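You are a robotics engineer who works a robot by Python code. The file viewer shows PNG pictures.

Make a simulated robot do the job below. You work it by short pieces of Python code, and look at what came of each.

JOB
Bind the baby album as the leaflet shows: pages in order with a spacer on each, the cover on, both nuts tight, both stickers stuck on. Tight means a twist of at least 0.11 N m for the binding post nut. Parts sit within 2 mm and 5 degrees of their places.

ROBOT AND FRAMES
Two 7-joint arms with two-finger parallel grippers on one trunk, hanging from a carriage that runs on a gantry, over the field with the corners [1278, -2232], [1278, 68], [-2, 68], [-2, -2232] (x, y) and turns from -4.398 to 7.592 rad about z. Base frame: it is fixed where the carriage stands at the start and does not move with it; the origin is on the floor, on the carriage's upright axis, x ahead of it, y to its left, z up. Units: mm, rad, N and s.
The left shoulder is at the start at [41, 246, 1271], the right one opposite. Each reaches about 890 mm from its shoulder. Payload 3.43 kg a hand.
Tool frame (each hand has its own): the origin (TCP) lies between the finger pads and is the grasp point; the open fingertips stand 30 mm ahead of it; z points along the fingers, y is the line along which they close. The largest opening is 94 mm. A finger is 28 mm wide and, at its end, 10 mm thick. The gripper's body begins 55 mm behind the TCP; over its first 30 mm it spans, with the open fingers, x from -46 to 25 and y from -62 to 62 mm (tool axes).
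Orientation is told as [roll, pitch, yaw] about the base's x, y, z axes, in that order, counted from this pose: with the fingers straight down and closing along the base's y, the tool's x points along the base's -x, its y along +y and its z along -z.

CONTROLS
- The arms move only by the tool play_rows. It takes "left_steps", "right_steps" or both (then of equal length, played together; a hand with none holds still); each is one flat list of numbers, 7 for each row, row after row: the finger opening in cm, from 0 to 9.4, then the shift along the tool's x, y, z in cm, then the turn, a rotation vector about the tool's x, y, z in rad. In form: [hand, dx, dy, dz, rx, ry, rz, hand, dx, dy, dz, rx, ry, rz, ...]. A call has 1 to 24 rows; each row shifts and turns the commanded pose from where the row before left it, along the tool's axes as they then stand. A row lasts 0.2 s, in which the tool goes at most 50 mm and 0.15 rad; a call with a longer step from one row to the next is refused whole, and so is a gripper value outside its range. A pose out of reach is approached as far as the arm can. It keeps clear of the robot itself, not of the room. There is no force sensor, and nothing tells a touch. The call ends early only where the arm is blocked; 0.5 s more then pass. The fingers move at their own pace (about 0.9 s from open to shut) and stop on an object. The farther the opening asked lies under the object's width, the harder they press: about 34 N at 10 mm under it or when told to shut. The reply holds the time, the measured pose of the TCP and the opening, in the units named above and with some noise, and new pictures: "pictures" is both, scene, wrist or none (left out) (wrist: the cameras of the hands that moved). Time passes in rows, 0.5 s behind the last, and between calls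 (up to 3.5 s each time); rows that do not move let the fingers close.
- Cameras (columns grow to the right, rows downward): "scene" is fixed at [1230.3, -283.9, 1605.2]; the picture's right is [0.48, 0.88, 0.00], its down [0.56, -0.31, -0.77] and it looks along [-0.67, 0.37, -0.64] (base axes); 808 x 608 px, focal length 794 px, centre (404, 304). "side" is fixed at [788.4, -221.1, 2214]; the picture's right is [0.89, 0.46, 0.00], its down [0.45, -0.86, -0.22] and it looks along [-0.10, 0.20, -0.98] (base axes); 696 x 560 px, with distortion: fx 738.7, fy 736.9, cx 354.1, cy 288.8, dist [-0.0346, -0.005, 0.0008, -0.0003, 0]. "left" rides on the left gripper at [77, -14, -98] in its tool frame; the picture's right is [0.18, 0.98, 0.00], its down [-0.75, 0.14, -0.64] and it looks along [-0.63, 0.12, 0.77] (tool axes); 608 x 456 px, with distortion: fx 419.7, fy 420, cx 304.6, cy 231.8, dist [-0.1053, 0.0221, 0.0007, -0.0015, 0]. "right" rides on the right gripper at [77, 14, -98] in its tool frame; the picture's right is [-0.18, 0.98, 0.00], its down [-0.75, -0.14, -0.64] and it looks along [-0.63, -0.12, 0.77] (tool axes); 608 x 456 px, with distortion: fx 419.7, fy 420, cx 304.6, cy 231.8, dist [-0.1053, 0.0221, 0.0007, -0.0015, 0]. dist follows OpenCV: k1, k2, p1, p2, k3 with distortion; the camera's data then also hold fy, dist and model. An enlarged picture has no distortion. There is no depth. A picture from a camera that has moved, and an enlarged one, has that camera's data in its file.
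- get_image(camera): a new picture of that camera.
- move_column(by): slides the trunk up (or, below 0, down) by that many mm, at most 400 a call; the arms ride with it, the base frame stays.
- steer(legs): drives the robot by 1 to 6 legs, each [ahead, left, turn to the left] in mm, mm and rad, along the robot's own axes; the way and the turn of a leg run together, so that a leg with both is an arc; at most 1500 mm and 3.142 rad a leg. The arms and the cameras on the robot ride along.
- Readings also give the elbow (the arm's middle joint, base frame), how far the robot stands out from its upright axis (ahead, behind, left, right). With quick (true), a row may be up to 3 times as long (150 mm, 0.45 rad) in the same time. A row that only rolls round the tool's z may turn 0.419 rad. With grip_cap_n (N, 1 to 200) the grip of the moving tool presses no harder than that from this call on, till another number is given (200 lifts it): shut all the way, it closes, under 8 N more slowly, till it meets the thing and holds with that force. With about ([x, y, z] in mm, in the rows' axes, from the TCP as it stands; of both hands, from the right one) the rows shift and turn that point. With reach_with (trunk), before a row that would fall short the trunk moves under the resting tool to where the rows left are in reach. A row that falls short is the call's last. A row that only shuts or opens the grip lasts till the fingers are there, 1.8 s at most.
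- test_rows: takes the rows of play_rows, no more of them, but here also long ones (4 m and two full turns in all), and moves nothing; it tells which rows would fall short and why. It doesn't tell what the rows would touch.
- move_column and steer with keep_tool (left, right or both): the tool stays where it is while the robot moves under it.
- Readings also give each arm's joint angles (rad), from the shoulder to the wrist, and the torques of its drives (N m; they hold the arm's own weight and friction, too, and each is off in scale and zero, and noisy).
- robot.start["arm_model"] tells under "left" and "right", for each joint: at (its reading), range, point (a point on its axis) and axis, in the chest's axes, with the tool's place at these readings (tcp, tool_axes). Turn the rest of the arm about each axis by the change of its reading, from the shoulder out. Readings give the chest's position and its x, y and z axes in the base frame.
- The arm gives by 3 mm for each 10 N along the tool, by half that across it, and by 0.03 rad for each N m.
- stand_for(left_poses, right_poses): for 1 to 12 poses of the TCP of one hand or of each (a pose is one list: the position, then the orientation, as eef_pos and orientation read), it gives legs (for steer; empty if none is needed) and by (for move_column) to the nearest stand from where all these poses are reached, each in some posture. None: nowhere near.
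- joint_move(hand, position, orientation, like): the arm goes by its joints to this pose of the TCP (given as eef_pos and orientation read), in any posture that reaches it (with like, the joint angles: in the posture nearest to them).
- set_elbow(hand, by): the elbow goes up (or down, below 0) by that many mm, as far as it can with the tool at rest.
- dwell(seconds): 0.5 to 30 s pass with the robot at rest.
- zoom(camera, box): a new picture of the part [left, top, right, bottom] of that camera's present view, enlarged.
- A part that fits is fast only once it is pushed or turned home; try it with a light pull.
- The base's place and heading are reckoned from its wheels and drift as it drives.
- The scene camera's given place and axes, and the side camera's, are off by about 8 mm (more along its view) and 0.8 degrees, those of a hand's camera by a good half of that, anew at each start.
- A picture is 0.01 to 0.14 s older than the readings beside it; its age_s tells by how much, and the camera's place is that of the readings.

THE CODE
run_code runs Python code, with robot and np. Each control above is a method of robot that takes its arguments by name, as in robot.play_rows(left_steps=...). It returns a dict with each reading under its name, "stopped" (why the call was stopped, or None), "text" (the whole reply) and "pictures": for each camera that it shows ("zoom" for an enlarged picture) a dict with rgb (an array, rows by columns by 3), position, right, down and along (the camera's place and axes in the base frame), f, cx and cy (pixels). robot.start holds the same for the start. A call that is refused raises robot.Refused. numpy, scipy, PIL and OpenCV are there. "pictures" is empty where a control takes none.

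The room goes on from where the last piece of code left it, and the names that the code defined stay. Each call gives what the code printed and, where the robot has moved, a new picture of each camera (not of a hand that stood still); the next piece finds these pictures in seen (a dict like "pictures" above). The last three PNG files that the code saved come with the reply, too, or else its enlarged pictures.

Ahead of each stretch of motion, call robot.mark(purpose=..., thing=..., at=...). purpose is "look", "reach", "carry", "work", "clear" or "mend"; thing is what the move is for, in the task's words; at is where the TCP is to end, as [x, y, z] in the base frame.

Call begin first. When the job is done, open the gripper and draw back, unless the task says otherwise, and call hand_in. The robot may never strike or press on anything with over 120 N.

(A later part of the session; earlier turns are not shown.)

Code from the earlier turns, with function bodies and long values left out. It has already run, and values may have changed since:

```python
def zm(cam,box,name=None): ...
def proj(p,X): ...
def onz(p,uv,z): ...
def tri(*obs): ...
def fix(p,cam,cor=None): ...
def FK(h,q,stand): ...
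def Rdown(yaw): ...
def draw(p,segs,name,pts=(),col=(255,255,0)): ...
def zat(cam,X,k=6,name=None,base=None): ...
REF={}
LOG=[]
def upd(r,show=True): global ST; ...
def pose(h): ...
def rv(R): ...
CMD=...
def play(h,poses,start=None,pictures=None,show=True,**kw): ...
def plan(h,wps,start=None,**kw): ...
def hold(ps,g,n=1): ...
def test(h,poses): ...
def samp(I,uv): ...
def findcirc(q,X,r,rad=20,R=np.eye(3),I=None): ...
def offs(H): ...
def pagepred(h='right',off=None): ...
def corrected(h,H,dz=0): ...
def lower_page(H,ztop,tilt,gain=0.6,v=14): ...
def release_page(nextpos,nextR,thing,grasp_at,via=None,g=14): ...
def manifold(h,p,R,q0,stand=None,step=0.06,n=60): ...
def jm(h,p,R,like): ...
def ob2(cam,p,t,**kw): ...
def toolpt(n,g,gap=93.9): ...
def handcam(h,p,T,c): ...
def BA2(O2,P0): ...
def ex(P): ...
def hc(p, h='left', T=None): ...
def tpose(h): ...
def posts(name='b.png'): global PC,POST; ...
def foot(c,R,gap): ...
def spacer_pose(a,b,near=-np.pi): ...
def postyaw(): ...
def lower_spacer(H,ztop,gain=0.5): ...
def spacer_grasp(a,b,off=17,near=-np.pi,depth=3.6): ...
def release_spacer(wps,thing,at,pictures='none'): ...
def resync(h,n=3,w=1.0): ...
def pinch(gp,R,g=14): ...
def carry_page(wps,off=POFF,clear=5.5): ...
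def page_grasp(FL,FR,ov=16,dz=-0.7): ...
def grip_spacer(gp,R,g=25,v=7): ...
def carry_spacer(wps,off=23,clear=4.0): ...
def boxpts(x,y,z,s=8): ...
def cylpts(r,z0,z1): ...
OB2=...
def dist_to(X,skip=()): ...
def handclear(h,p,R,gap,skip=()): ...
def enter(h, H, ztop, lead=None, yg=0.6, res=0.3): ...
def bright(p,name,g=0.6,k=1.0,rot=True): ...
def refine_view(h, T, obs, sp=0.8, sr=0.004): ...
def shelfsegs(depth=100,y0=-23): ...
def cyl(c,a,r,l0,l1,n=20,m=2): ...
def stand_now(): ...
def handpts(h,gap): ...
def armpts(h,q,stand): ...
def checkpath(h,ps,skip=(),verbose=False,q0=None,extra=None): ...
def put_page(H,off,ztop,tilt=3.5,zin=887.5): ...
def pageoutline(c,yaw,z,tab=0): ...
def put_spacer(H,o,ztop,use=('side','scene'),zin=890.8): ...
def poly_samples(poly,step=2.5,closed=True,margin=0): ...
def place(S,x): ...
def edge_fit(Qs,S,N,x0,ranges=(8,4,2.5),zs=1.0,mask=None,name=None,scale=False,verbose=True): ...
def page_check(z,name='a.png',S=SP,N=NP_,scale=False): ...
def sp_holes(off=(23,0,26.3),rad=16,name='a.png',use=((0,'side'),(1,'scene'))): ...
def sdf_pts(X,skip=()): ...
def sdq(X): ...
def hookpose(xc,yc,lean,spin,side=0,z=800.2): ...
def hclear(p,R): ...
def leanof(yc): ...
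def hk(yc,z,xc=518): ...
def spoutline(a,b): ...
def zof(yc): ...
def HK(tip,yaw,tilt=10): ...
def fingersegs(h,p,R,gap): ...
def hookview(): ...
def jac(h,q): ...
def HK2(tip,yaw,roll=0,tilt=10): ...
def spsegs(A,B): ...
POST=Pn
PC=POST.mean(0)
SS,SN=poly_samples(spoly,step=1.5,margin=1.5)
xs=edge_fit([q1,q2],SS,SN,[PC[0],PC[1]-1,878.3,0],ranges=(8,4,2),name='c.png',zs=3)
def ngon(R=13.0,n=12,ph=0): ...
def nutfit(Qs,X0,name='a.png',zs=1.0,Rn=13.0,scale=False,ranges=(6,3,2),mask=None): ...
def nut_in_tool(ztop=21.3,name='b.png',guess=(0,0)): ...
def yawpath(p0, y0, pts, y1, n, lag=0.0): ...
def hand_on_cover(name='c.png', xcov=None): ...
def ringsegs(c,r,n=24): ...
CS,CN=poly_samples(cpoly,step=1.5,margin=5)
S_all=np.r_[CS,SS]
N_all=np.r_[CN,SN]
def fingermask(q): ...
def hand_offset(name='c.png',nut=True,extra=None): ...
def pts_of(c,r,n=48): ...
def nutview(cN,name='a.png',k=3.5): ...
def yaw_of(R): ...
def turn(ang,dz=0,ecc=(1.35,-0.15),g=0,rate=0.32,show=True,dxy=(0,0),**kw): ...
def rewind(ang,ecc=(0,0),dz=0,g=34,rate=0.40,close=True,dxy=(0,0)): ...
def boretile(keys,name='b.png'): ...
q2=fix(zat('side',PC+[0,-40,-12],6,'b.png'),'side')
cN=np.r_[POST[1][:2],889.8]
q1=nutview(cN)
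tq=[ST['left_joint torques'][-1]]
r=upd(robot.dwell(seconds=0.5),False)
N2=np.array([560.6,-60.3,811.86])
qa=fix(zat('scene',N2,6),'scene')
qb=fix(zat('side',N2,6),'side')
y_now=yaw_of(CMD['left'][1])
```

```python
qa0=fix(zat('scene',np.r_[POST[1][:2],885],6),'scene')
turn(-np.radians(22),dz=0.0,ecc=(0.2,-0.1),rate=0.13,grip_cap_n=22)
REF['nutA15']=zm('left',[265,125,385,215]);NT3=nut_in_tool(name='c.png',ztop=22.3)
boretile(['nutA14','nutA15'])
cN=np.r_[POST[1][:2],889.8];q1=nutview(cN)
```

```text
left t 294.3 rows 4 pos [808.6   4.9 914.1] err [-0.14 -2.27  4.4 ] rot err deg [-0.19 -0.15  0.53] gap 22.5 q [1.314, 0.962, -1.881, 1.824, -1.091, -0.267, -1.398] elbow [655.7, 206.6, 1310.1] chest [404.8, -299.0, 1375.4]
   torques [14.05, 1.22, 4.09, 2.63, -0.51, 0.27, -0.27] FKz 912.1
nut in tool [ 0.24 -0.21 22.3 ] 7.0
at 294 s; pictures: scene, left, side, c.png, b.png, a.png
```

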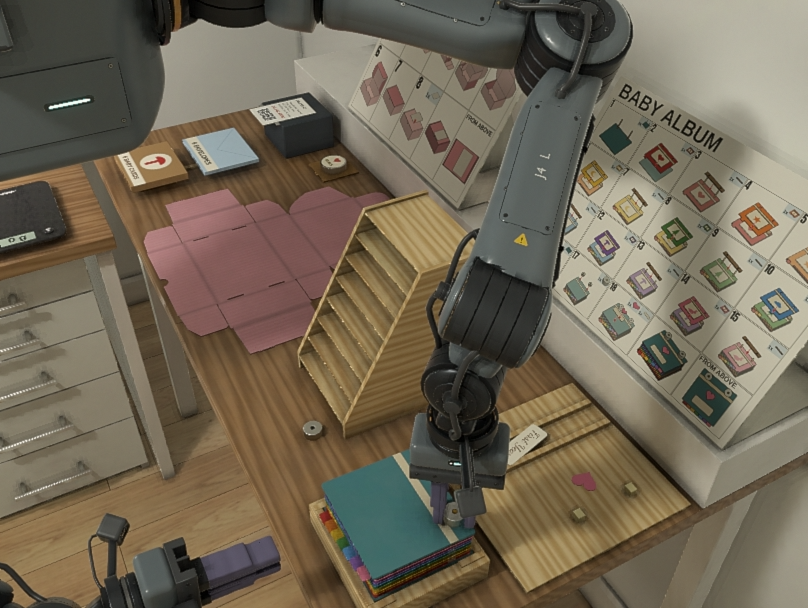

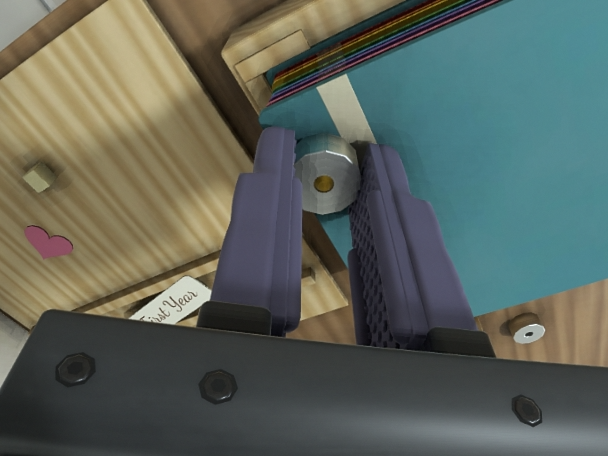

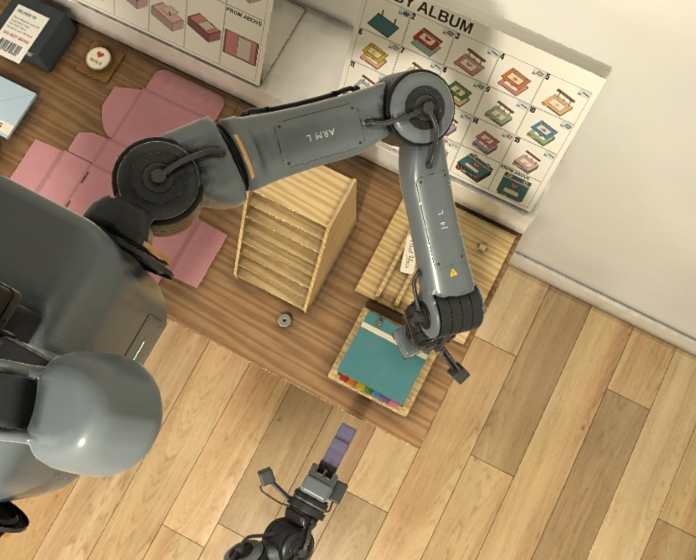

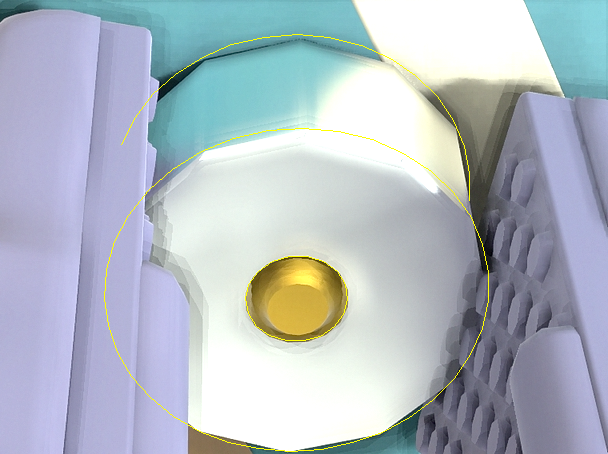

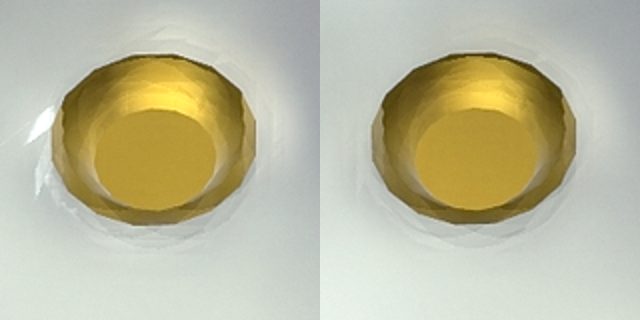

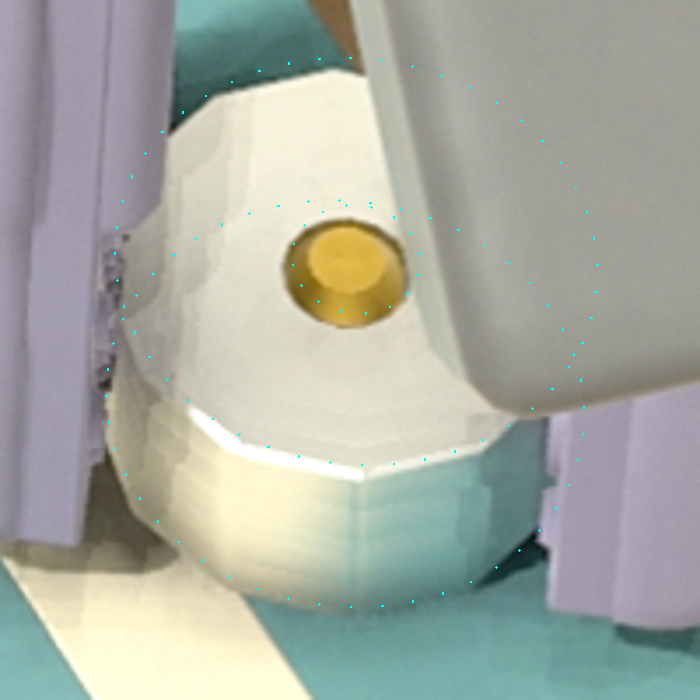

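```python
p,R=CMD['left'];y0=np.radians(142.2-360);print(np.degrees(yaw_of(R)))
y0=yaw_of(R)-2*np.pi
N2=np.array([560.65,-60.35,811.75]);g2=N2+[0,0,21]
def yawpath(p0,y0,pts,y1,n,lag=0.0,lead=0.05,g=0,blend=12):
    base=plan('left',[(a,Rdown(y0),0)+tuple(b) for a,b in pts],start=(p0,Rdown(y0)),v=40,blend=blend,n=n);out=[]
    for i,(a,_,_g) in enumerate(base):
        u=np.clip(((i+1)/n-lag)/(1-lag-lead),0,1);s=u*u*(3-2*u)*0.45+0.55*u
        out.append((a,Rdown(y0+(y1-y0)*s),g))
    return out
OB2['nutA']=([794,-8,878],[821,19,891]);OB2['post1']=([724,2,878],[731,10,891]);OB2.pop('nut2')
ps=yawpath(p,y0,[(p+[0,0,24],(14,)),(np.array([740,-50,935.]),(20,)),(np.array([645,-82,915.]),(28,)),(g2+[8,-12,42],(32,)),(g2+[0,-1,19],(16,))],np.radians(5),18,lag=0.05,g=32)
print([round(float(np.linalg.norm(rv(a[1].T@b[1]))),2) for a,b in zip(ps[:-1],ps[1:])])
print(test('left',ps));checkpath('left',ps+[(g2,ps[-1][1],32)],skip=['table'],verbose=True);ps_n=ps
```

```text
142.1971575563178
[0.15, 0.19, 0.22, 0.24, 0.26, 0.28, 0.29, 0.29, 0.29, 0.29, 0.28, 0.26, 0.24, 0.22, 0.19, 0.15, 0.01]
every row is in reach
0 [809.   7. 913.] [ 1.32  0.96 -1.88  1.82 -1.09 -0.27 -1.4 ] 0.0 ('tips', (-2.4, 'nutA'))
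1 [809.   7. 921.] [ 1.32  0.98 -1.86  1.84 -1.12 -0.26 -1.23] 0.0 ('tips', (0.1, 'nutA'))
2 [807.   6. 932.] [ 1.32  0.99 -1.83  1.87 -1.16 -0.26 -1.03] 0.0 ('tips', (11.4, 'nutA'))
3 [795.  -4. 934.] [ 1.3   0.99 -1.81  1.91 -1.18 -0.29 -0.77] 0.0 ('tips', (13.0, 'nutA'))
4 [781. -16. 934.] [ 1.27  0.99 -1.79  1.96 -1.19 -0.32 -0.48] 0.0 ('tips', (13.3, 'nutA'))
5 [767. -27. 934.] [ 1.25  0.98 -1.77  2.01 -1.21 -0.36 -0.16] 0.0 ('tips', (21.8, 'post1'))
6 [753. -39. 935.] [ 1.22  0.97 -1.75  2.05 -1.23 -0.39  0.17] 0.0 ('tips', (24.1, 'post1'))
7 [739. -50. 934.] [ 1.19  0.96 -1.74  2.09 -1.25 -0.42  0.51] 0.0 ('tips', (24.4, 'album'))
8 [716. -58. 930.] [ 1.15  0.96 -1.74  2.15 -1.26 -0.47  0.85] 0.0 ('tips', (19.9, 'album'))
9 [692. -66. 925.] [ 1.11  0.95 -1.74  2.2  -1.26 -0.53  1.19] 0.0 ('tips', (15.0, 'album'))
10 [669. -74. 920.] [ 1.06  0.94 -1.74  2.24 -1.27 -0.59  1.53] 0.0 ('tips', (10.3, 'album'))
11 [645. -81. 914.] [ 1.01  0.93 -1.75  2.27 -1.28 -0.65  1.85] 0.0 ('tips', (25.5, 'album'))
12 [620. -79. 902.] [ 0.95  0.95 -1.77  2.29 -1.23 -0.73  2.09] 0.0 ('tips', (49.7, 'wallR1'))
13 [595. -76. 889.] [ 0.87  0.97 -1.79  2.3  -1.17 -0.81  2.28] 0.0 ('tips', (23.9, 'wallR0'))
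14 [571. -72. 875.] [ 0.8   1.   -1.8   2.3  -1.08 -0.88  2.42] 0.0 ('tips', (21.5, 'wallR0'))
15 [565. -67. 863.] [ 0.75  1.03 -1.8   2.27 -0.99 -0.9   2.5 ] 0.0 ('tips', (14.9, 'shelf0'))
16 [562. -63. 855.] [ 0.71  1.04 -1.79  2.25 -0.93 -0.91  2.59] 0.0 ('tips', (8.9, 'shelf0'))
17 [561. -61. 852.] [ 0.71  1.05 -1.8   2.24 -0.91 -0.91  2.58] 0.0 ('tips', (7.4, 'shelf0'))
18 [561. -60. 833.] [ 0.68  1.04 -1.81  2.18 -0.81 -0.9   2.49] 0.0 ('tips', (6.6, 'shelf0'))
margin 0.19 q end [ 0.68  1.04 -1.81  2.18 -0.81 -0.9   2.49] {'tips': (-2.4, 'nutA', 0), 'fingers': (9.6, 'shelf0', 18), 'body': (9.0, 'wallR3', 18), 'flange': (42.8, 'wallR5', 18), 'camera': (51.6, 'wallR11', 10), 'bracket': (74.6, 'wallR10', 10), 'j6': (67.6, 'wallR9', 18), 'j5': (44.2, 'wallR12', 18), 'fore': (34.0, 'wallR13', 18), 'elbow': (112.2, 'wallR13', 14)}
at 294 s; pictures: scene, side
```

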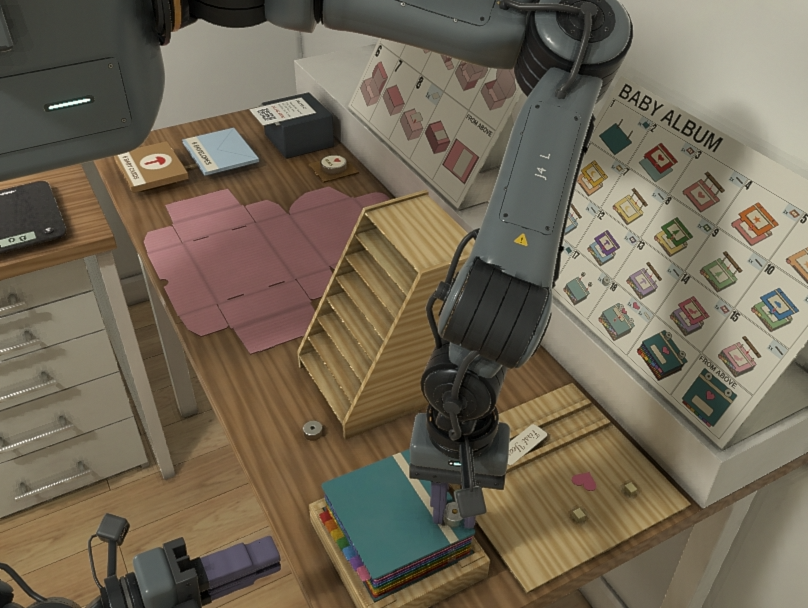

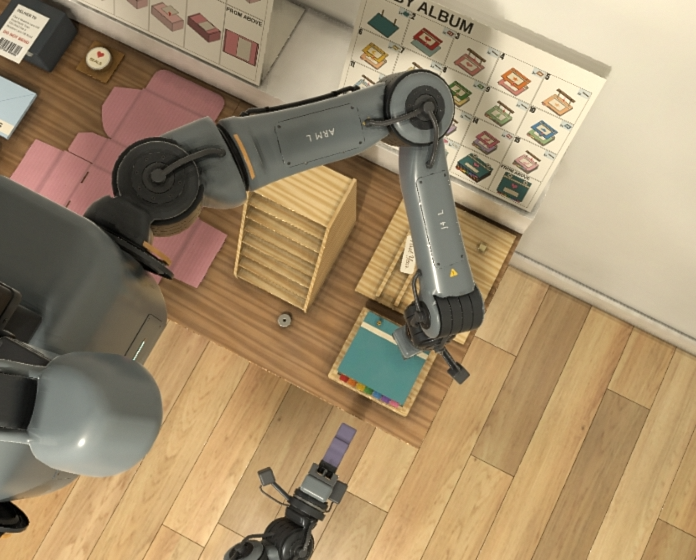

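```python
robot.mark(purpose='clear',thing='binding post nut',at=[809,7,935])
ps=yawpath(p,y0,[(p+[0,0,28],(14,)),(np.array([740,-50,942.]),(20,)),(np.array([645,-84,925.]),(28,)),(g2+[8,-14,44],(32,)),(g2+[0,-1.5,18],(16,))],np.radians(2),18,lag=0.06,g=32)
checkpath('left',ps[2:]+[(g2,ps[-1][1],32)],skip=['table'])
play('left',[(p,R,32)]+ps[:2],pictures='none',quick=True,show=False) if False else None
robot.mark(purpose='reach',thing='binding post nut',at=[561,-60,833])
play('left',[(p,R,32)]+ps,pictures='none',quick=True)
T=tpose('left');qh=hc(zm('left',[250,70,410,190]),'left',T)
draw(qh,ringsegs(N2,12.4)+ringsegs(N2,3.3),'b.png')
uv,s=findcirc(qh,N2,3.3,40);print('nut by hand cam',onz(qh,uv,N2[2])-N2,s,'T-CMD',T[0]-CMD['left'][0])
q1=fix(zat('scene',N2+[0,0,15],6),'scene');draw(q1,fingersegs('left',T[0],T[1],32),'a.png')
Pn=posts('c.png');
```

```text
margin 0.17 q end [ 0.69  1.03 -1.83  2.18 -0.81 -0.9   2.44] {'tips': (7.2, 'shelf0', 16), 'fingers': (9.7, 'shelf0', 16), 'body': (8.9, 'wallR3', 16), 'flange': (42.8, 'wallR5', 16), 'camera': (56.3, 'wallR11', 8), 'bracket': (79.2, 'wallR11', 8), 'j6': (67.5, 'wallR9', 16), 'j5': (44.6, 'wallR12', 16), 'fore': (34.4, 'wallR13', 16), 'elbow': (111.9, 'wallR13', 12)}
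left t 299.2 rows 19 pos [559.8 -63.1 853.4] err [-0.85 -1.25  2.65] rot err deg [ 0.06  0.   -0.17] gap 31.4 q [0.778, 1.028, -1.873, 2.251, -0.906, -0.901, 2.569] elbow [579.5, 221.1, 1227.0] chest [403.5, -298.7, 1373.8]
nut by hand cam [ 0.8  -0.44  0.  ] 5.970697997347631 T-CMD [-0.43 -0.62  1.33]
  post [727.9    5.97 890.68] [0.0, 0.0] moved [ 0.24 -0.13 -0.04]
  post [807.67   5.24 890.12] [0.3, 0.3] moved [ 0.25 -0.69 -0.37]
at 299 s; pictures: scene, left, side, b.png, a.png, c.png
```

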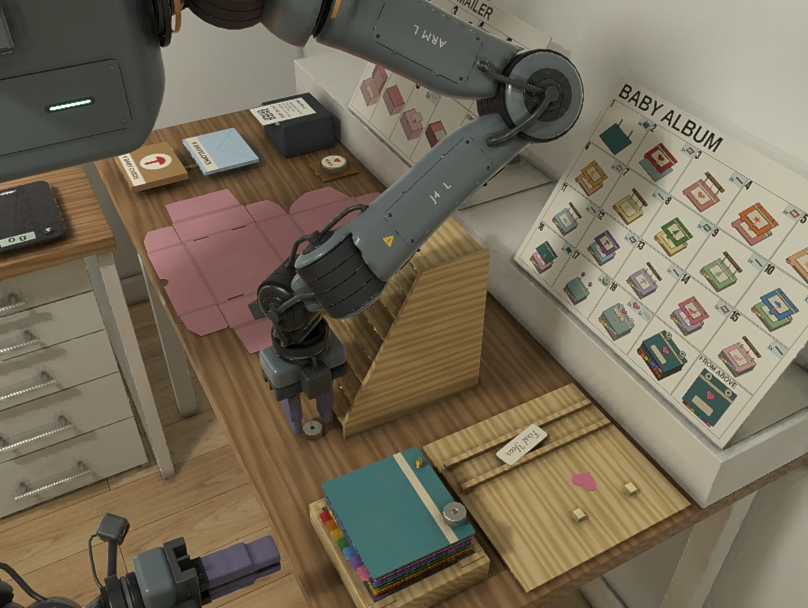

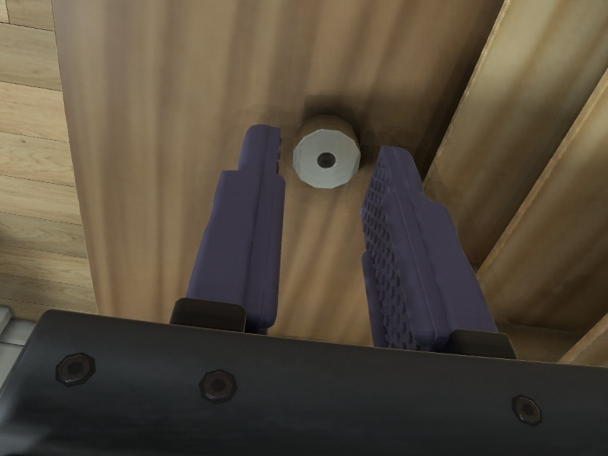

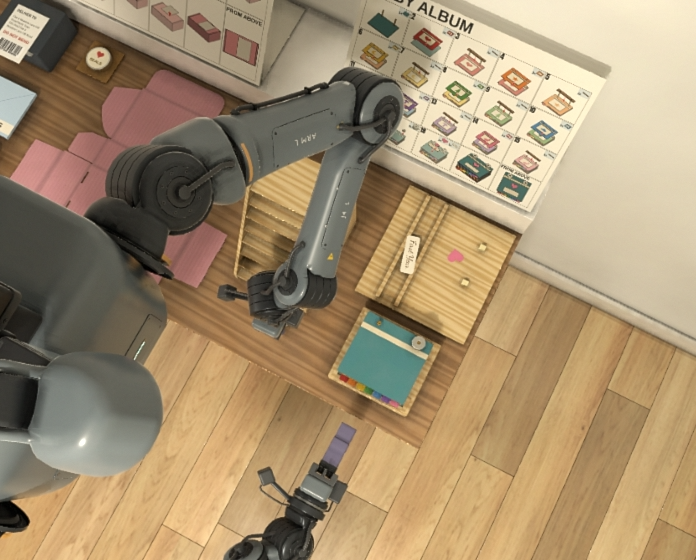

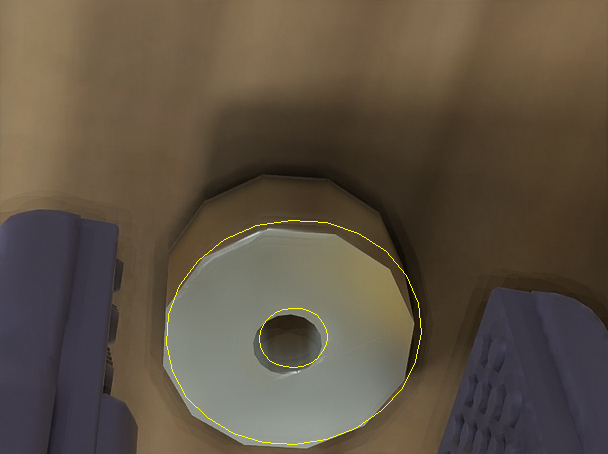

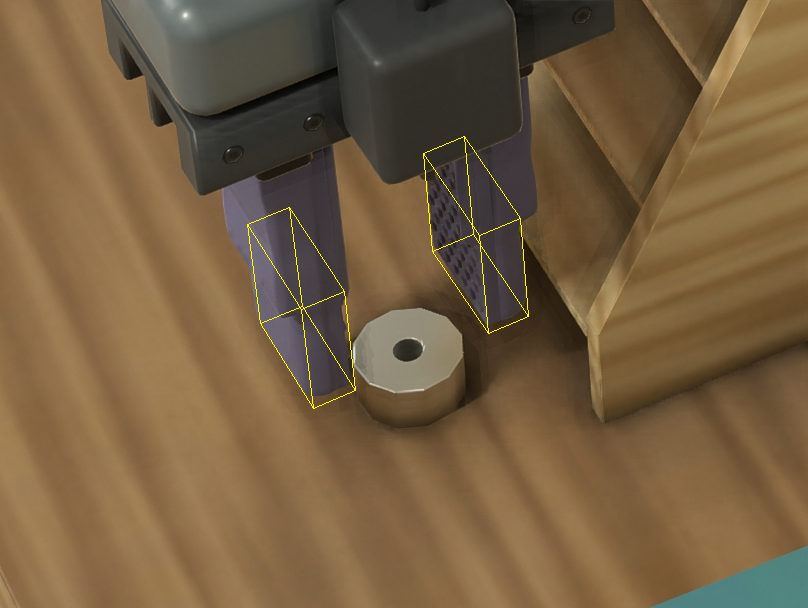

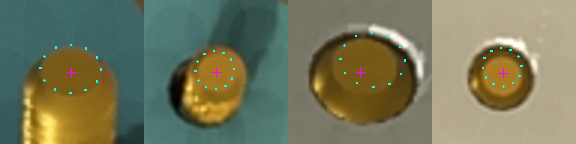

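```python
POST[0]=Pn[0];R=CMD['left'][1];gq=g2+[0.9,-0.1,-1.0]
robot.mark(purpose='reach',thing='binding post nut',at=[561,-60,832])
ps=plan('left',[(gq,R,32)],v=9)
play('left',hold([(a,b,32) for a,b,g in ps],0),pictures='none',grip_cap_n=15)
zt=tpose('left')[0][2]-N2[2];print('ztop',zt)
NT2=nut_in_tool(ztop=zt,name='c.png')
p,R=CMD['left']
tN=np.r_[POST[0][:2],890.6+4+12+zt]-R@[NT2[0],NT2[1],0]+[1.3,0.5,-1.0]
robot.mark(purpose='carry',thing='binding post nut',at=[float(tN[0].round()),float(tN[1].round()),914])
ps=plan('left',[(p+[2,-3,30],R,0,22),(np.array([630,-58,915.]),R,0),(tN+[-45,-20,16],R,0),(tN+[-3,-1,9],R,0,24),(tN,R,0,9)],v=40,blend=14)
print(test('left',ps));checkpath('left',ps,skip=['table'],extra=np.array([[a,b,zt+12] for a,b in ngon(12.6)]))
if ST['left_finger_gap']>21: play('left',ps,pictures='none')
print(ST['left_joint torques'])
NT2=nut_in_tool(ztop=zt,name='b.png')
cN=np.r_[POST[0][:2],906.6];q1=nutview(cN)
```

```text
left t 301.4 rows 6 pos [559.5 -62.1 834.5] err [-2.05 -1.65  2.75] rot err deg [-0.06 -0.   -0.28] gap 24.1 q [0.749, 1.019, -1.883, 2.196, -0.82, -0.895, 2.484] elbow [574.6, 220.6, 1220.9] chest [403.5, -298.6, 1373.8]
ztop 21.375
nut in tool [-0.18 -0.35 21.38] 5.6
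every row is in reach
margin 0.2 q end [ 1.09  1.13 -1.65  2.09 -1.21 -0.42  2.5 ] {'tips': (6.0, 'post1', 10), 'fingers': (21.1, 'wallR0', 0), 'body': (9.4, 'wallR3', 0), 'flange': (44.8, 'wallR5', 0), 'camera': (72.1, 'wallR10', 10), 'bracket': (89.4, 'shelf3', 0), 'j6': (68.0, 'wallR9', 0), 'j5': (50.5, 'wallR12', 0), 'fore': (38.6, 'wallR13', 0), 'elbow': (116.9, 'shelf7', 0), 'load': (6.5, 'post1', 10)}
left t 303.9 rows 11 pos [728.1   5.6 931.8] err [-0.91 -1.22  4.82] rot err deg [-0.06 -0.   -0.28] gap 24.1 q [1.08, 1.136, -1.625, 2.101, -1.225, -0.424, 2.501] elbow [597.4, 241.2, 1294.4] chest [403.5, -298.6, 1374.1]
[11.19, 3.01, 4.83, 3.49, 0.03, 0.09, 0.0]
nut in tool [-0.17 -0.35 21.38] 5.0
at 304 s; pictures: scene, left, side, c.png, b.png, a.png
```

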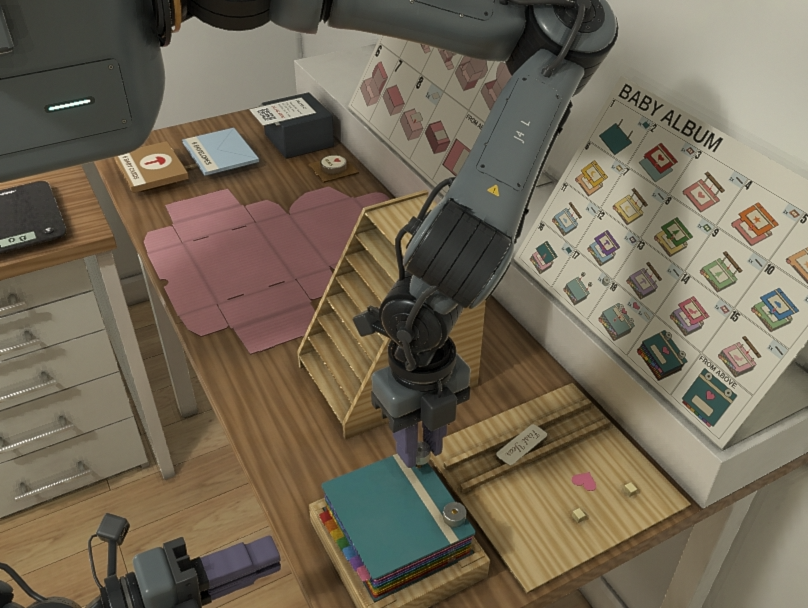

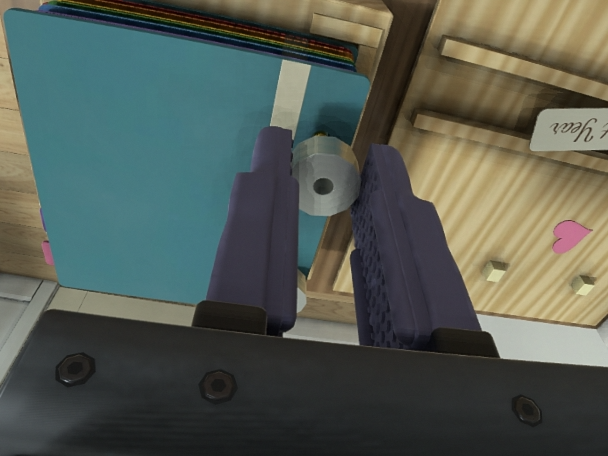

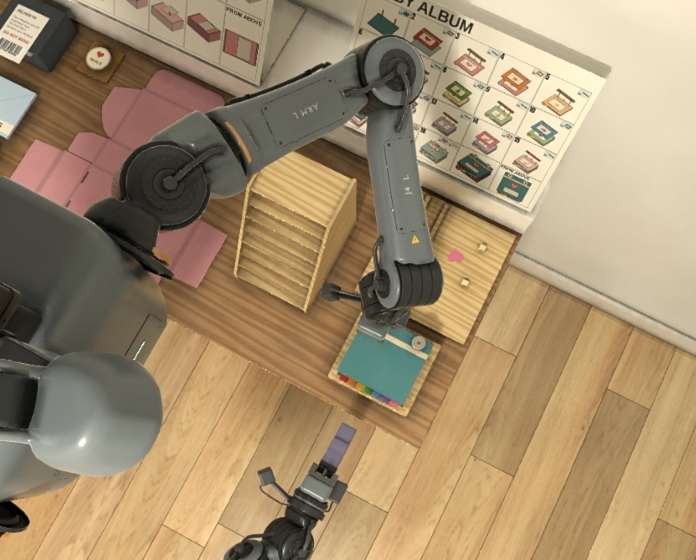

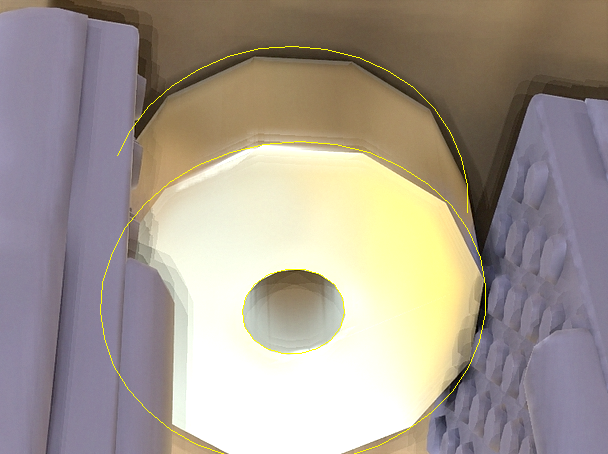

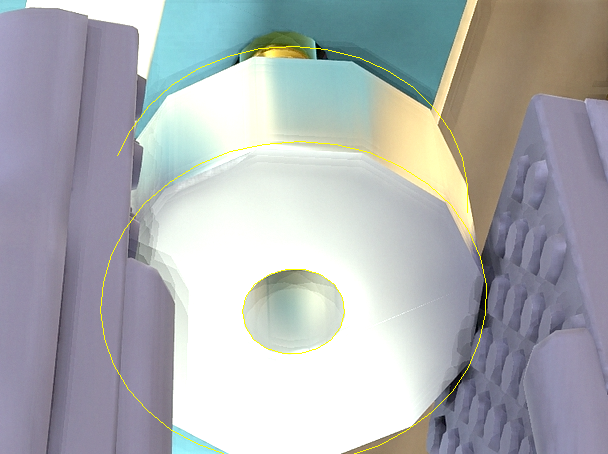

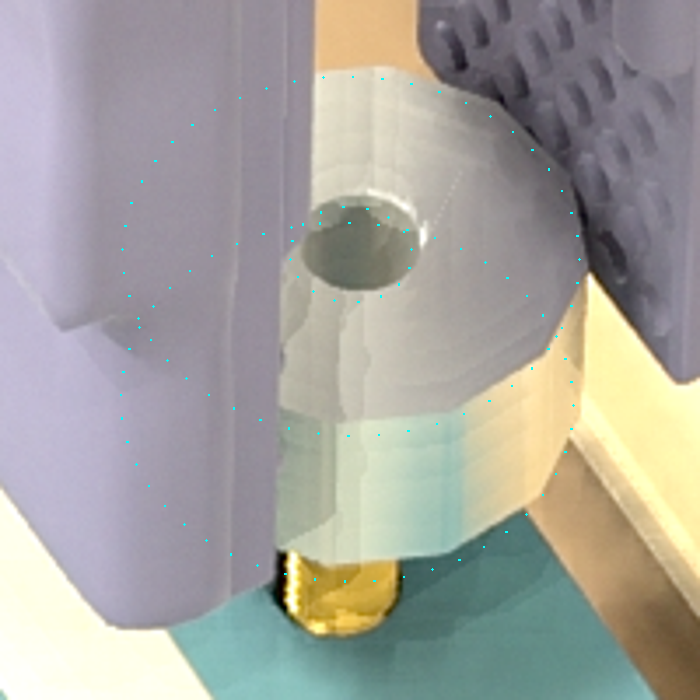

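```python
CMD['left']=(CMD['left'][0]+np.array([-1.2,-1.4,3.3]),CMD['left'][1])   # bookkeeping only: steady offset seen over the last calls
qs=[fix(zat('scene',PC+[0,-40,-12],4.5),'scene'),fix(zat('side',PC+[0,-50,-12],5.5),'side')]
def cmask(k,S,N):
    q=qs[k];W=place(S,xs);n3=np.c_[N,np.zeros(len(N))];side=((q['position']-W)*n3).sum(1)>0;side[len(CS):]=False
    if k==1: side&=False
    return ~side&~((S[:,0]<15)&(S[:,1]>-45))&~(np.hypot(S[:,0]-40,S[:,1])<18)
xs=edge_fit(qs,S_all,N_all,xs[:4],ranges=(4,2),mask=cmask,name='b.png')
print('cover - posts',xs[:2]-(POST[0][:2]+np.array([807.6,5.4]))/2)
Tt=hand_offset(extra=[np.array([807.6,5.4,890])])
cN2=Tt[0]+Tt[1]@NT2
uvs=proj(q1,cN)+np.array([7,-12])/3.5
qh=hc(robot.get_image(camera='left')['pictures']['left'],'left',Tt);uvh=proj(qh,cN2)
X,e=tri((q1,uvs),(qh,uvh));print(X,e,X-POST[0],'in tool',(X-Tt[0])@Tt[1])
```

```text
fit [767.19   5.18 878.46] yaw -0.58 scale [1.0, 1.0] n [51, 215] med res 0.23
cover - posts [-0.56 -0.51]
  fit [768.25   5.04 880.66] yaw 0.03 scale [1.0, 1.0] n [155] med res 0.25
hand true-T [-1.06  0.57 -2.19] yaw -0.61 true-CMD [-0.91  0.66 -1.43]
[727.57   6.2  906.89] [0.4, 0.4] [-0.33  0.23 16.21] in tool [-0.68  0.13 21.96]
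at 304 s; pictures: b.png, c.png
```

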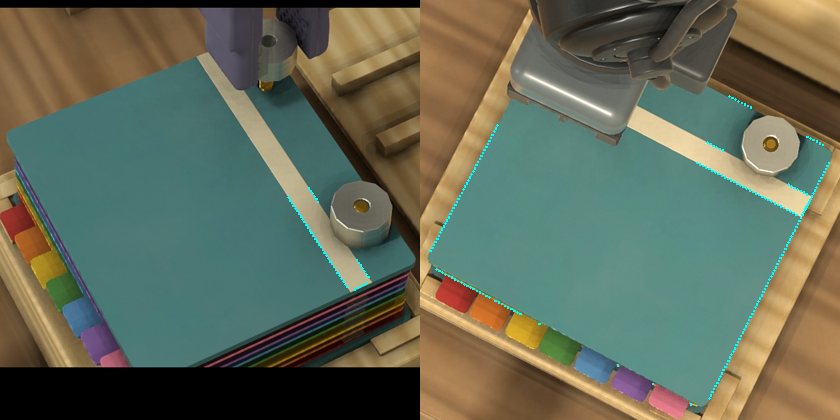

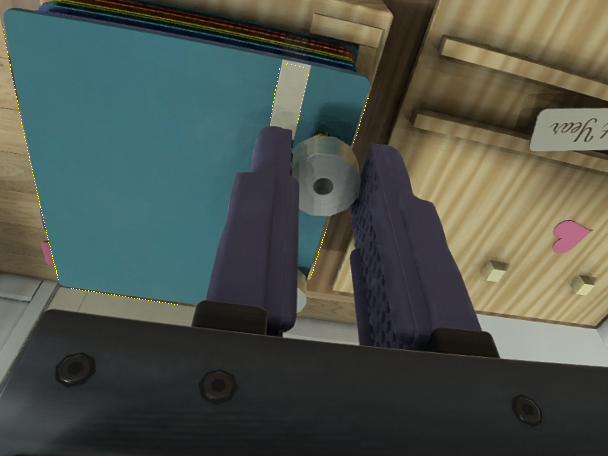

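```python
p,R=CMD['left'];d=np.array([0.3,-0.3,0]);t0=np.array(ST['left_joint torques']);z0=(pose('left')[0][2]+FK('left',np.array(ST['left_joint angles']),stand_now())[0][2])/2
ps=[(p+d*min(1,3*u)+[0,0,-7.5*u],R,0) for u in (0.15,0.4,0.62,0.83,1)]
play('left',ps,pictures='none');t1=np.array(ST['left_joint torques']);z1=(pose('left')[0][2]+FK('left',np.array(ST['left_joint angles']),stand_now())[0][2])/2
print(t1,t1-t0,'dz',z1-z0)
cN=np.r_[POST[0][:2],899.4];q1=nutview(cN);NT3=nut_in_tool(ztop=zt,name='b.png')
```

```text
left t 305.3 rows 5 pos [728.4   5.5 922.3] err [ 0.29  0.38 -0.48] rot err deg [-0.06 -0.   -0.28] gap 24.1 q [1.065, 1.127, -1.63, 2.082, -1.204, -0.435, 2.485] elbow [597.5, 239.5, 1286.4] chest [403.5, -298.6, 1374.1]
[10.99  3.35  4.6   2.73  0.09  0.24 -0.01] [-0.2   0.34 -0.23 -0.76  0.06  0.15 -0.01] dz -8.716845864002153
nut in tool [-0.17 -0.35 21.38] 5.4
at 305 s; pictures: scene, left, side, a.png, b.png
```

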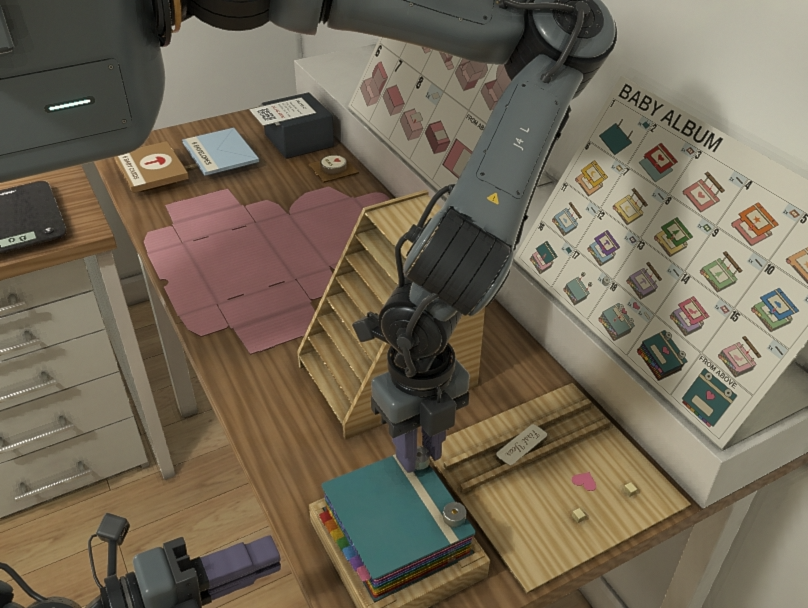

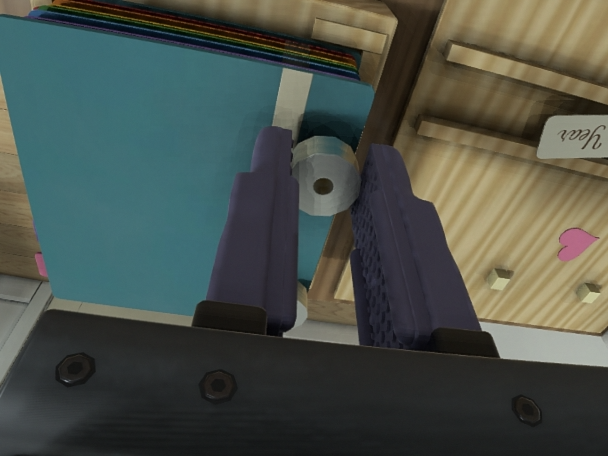

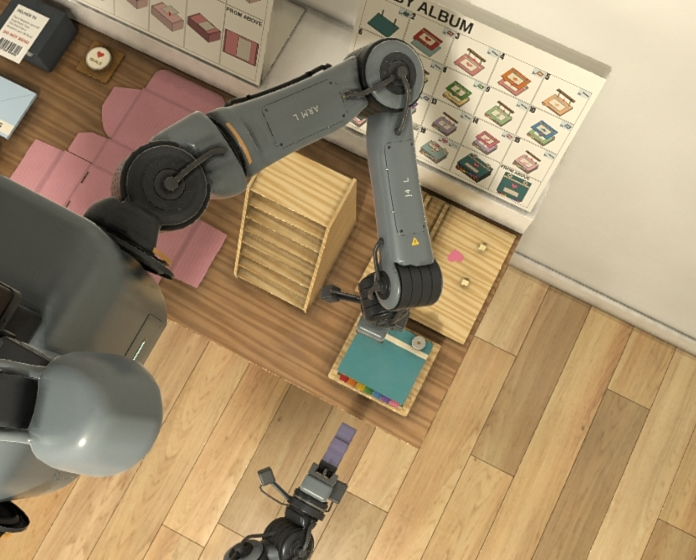

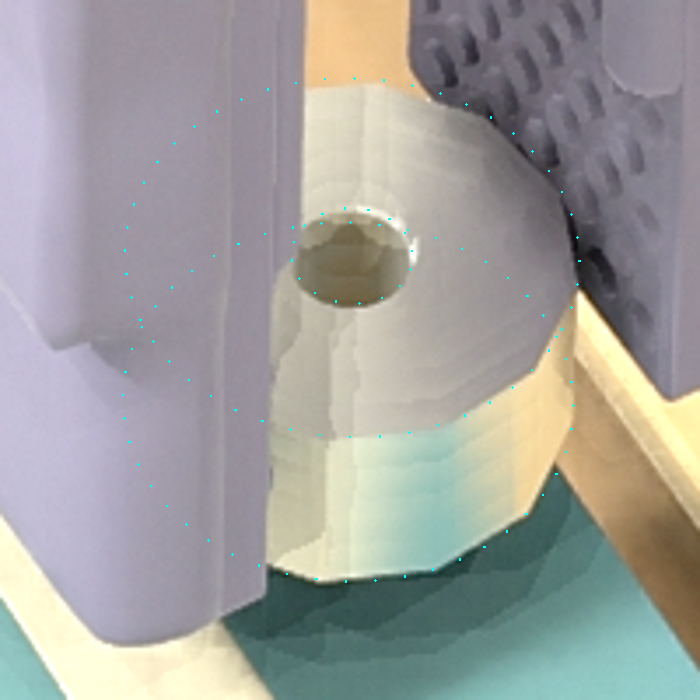

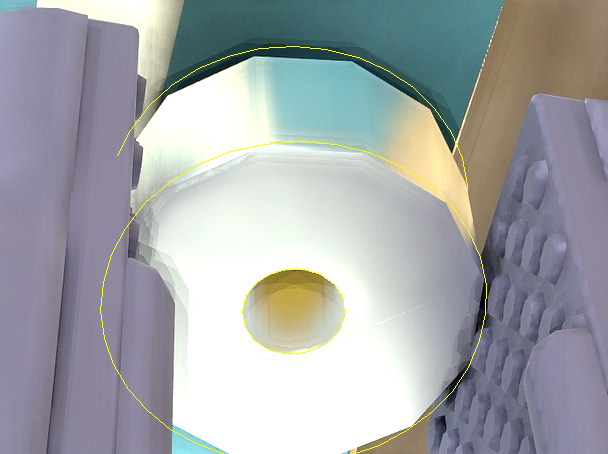

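```python
p,R=CMD['left']
play('left',[(p+[0,0,-7.0*u],R,0) for u in (0.25,0.6,0.88,1)],pictures='none');print(ST['left_joint torques'])
REF['nutB0']=zm('left',[265,125,385,215])
cN=np.r_[POST[0][:2],894];q1=nutview(cN)
robot.mark(purpose='work',thing='binding post nut',at=[728,6,914])
turn(-5.35,dz=-0.5,ecc=(-0.4,-0.2),rate=0.36,grip_cap_n=12)
REF['nutB1']=zm('left',[265,125,385,215]);NT3=nut_in_tool(name='c.png',ztop=22)
boretile(['nutB0','nutB1'])
```

```text
left t 306.3 rows 4 pos [727.5   5.8 917.5] err [-0.61  0.68  1.73] rot err deg [ 0.05  0.23 -0.4 ] gap 24.1 q [1.054, 1.121, -1.634, 2.066, -1.192, -0.44, 2.473] elbow [599.3, 239.4, 1288.1] chest [403.3, -298.4, 1374.2]
[10.87, 2.99, 4.75, 2.58, 0.71, -0.21, 0.01]
left t 310.0 rows 16 pos [728.2   4.3 915.5] err [ 0.08 -0.42  0.23] rot err deg [-0.17  0.05 -0.06] gap 23.6 q [1.393, 1.073, -2.066, 2.08, -1.018, -0.375, -2.82] elbow [626.4, 233.6, 1326.1] chest [402.7, -299.0, 1374.7]
   torques [11.96, -0.3, 4.57, 2.85, -0.17, -0.13, 0.15] FKz 915.3
nut in tool [-0.34 -0.16 22.  ] 7.3
at 310 s; pictures: scene, left, side, a.png, c.png, b.png
```

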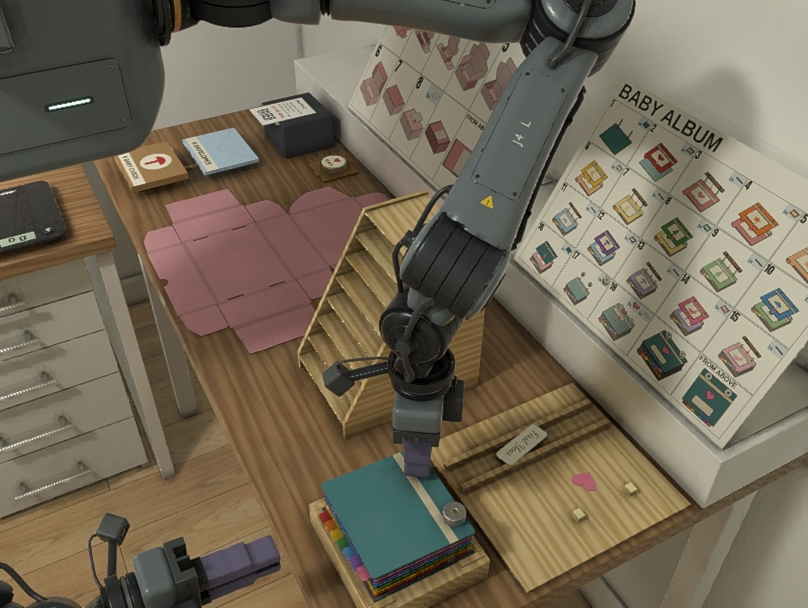

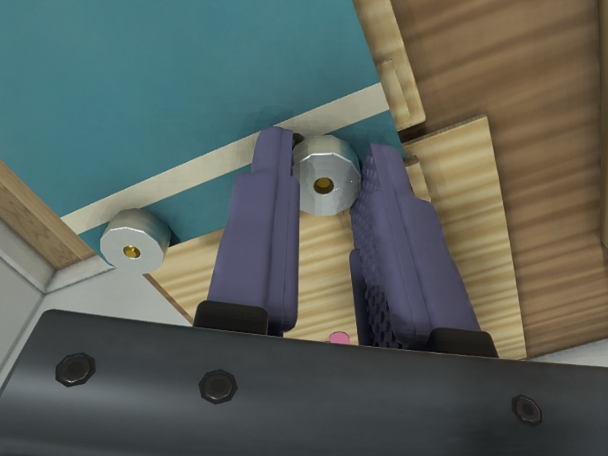

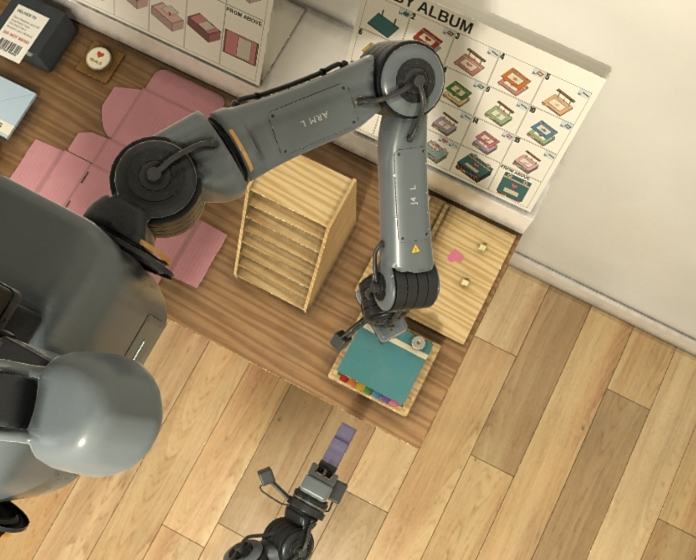

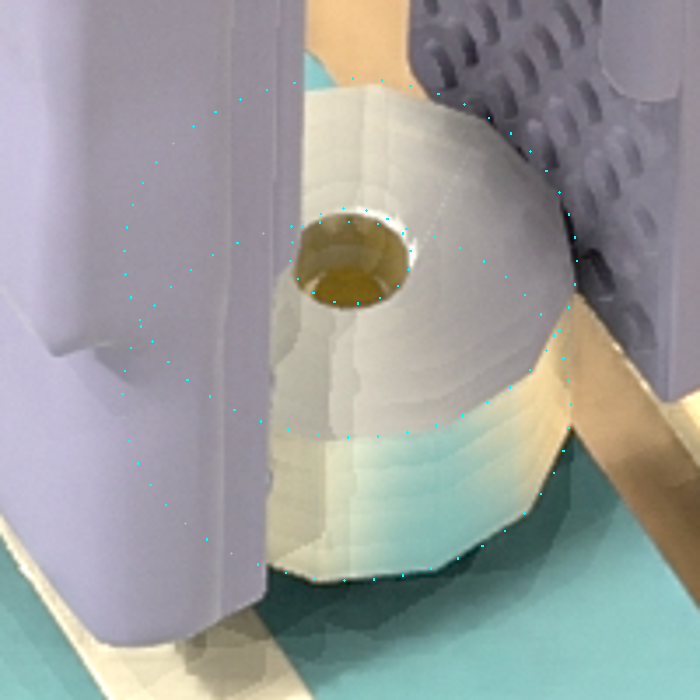

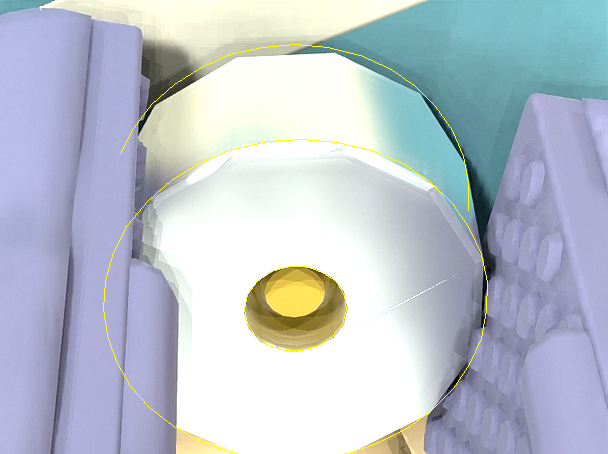

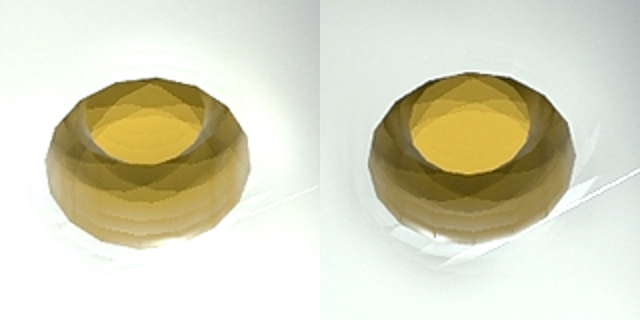

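```python
keys=['nutB1']
for i in range(3):
    rewind(np.radians(330),ecc=(-0.3,-0.1) if i==0 else (0,0),dz=-0.8 if i==0 else -0.2)
    if ST['stopped'] or not 21<ST['left_finger_gap']<26: print('check');break
    turn(-np.radians(330),dz=-0.6,ecc=(0,0),rate=0.38)
    k='nutB%d'%(i+2);REF[k]=zm('left',[265,125,385,215]);keys.append(k)
    if ST['stopped'] or ST['left_joint torques'][-1]<-0.15: break
NT3=nut_in_tool(name='c.png',ztop=22)
boretile(keys)
```

```text
left t 315.2 rows 18 pos [728.4   4.2 915.8] err [ 0.02 -0.71  1.32] rot err deg [ 0.23 -0.08  0.14] gap 24.4 q [1.037, 1.119, -1.614, 2.066, -1.201, -0.449, 2.89] elbow [595.2, 236.8, 1281.6] chest [405.0, -299.4, 1372.4]
left t 319.2 rows 17 pos [728.3   3.9 914.1] err [-0.08 -1.01  0.23] rot err deg [-0.15  0.38 -0.29] gap 24.4 q [1.393, 1.07, -2.061, 2.08, -1.026, -0.37, -2.819] elbow [631.0, 231.7, 1324.9] chest [402.5, -297.8, 1372.3]
   torques [12.81, -0.24, 5.14, 2.99, 0.45, 0.18, -0.01] FKz 914.0
left t 324.4 rows 18 pos [727.5   5.1 914.8] err [-0.88  0.19  1.12] rot err deg [0.   0.13 0.09] gap 23.2 q [1.033, 1.119, -1.607, 2.066, -1.203, -0.445, 2.892] elbow [594.7, 239.8, 1283.6] chest [402.5, -297.8, 1372.1]
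left t 328.5 rows 17 pos [728.4   4.3 913.8] err [ 0.02 -0.61  0.73] rot err deg [ 0.08  0.01 -0.06] gap 22.8 q [1.393, 1.068, -2.068, 2.079, -1.019, -0.377, -2.815] elbow [626.6, 229.2, 1325.3] chest [403.6, -299.3, 1374.2]
   torques [12.63, -0.73, 4.77, 2.55, 0.59, 0.03, 0.05] FKz 914.2
left t 333.9 rows 18 pos [727.2   3.7 915.3] err [-1.18 -1.21  2.43] rot err deg [ 0.28 -0.06 -0.14] gap 24.0 q [1.026, 1.119, -1.609, 2.066, -1.197, -0.452, 2.883] elbow [597.5, 238.4, 1283.7] chest [403.9, -299.5, 1374.7]
left t 337.7 rows 17 pos [728.    5.2 914.8] err [-0.38  0.29  2.53] rot err deg [ 0.06 -0.11 -0.23] gap 22.8 q [1.384, 1.073, -2.058, 2.08, -1.021, -0.384, -2.824] elbow [623.1, 230.7, 1326.6] chest [403.8, -299.6, 1374.7]
   torques [12.79, 0.09, 4.35, 2.54, -0.14, 0.32, 0.05] FKz 914.5
nut in tool [ 1.23 -0.46 22.  ] 8.1
at 338 s; pictures: scene, side, c.png, b.png
```

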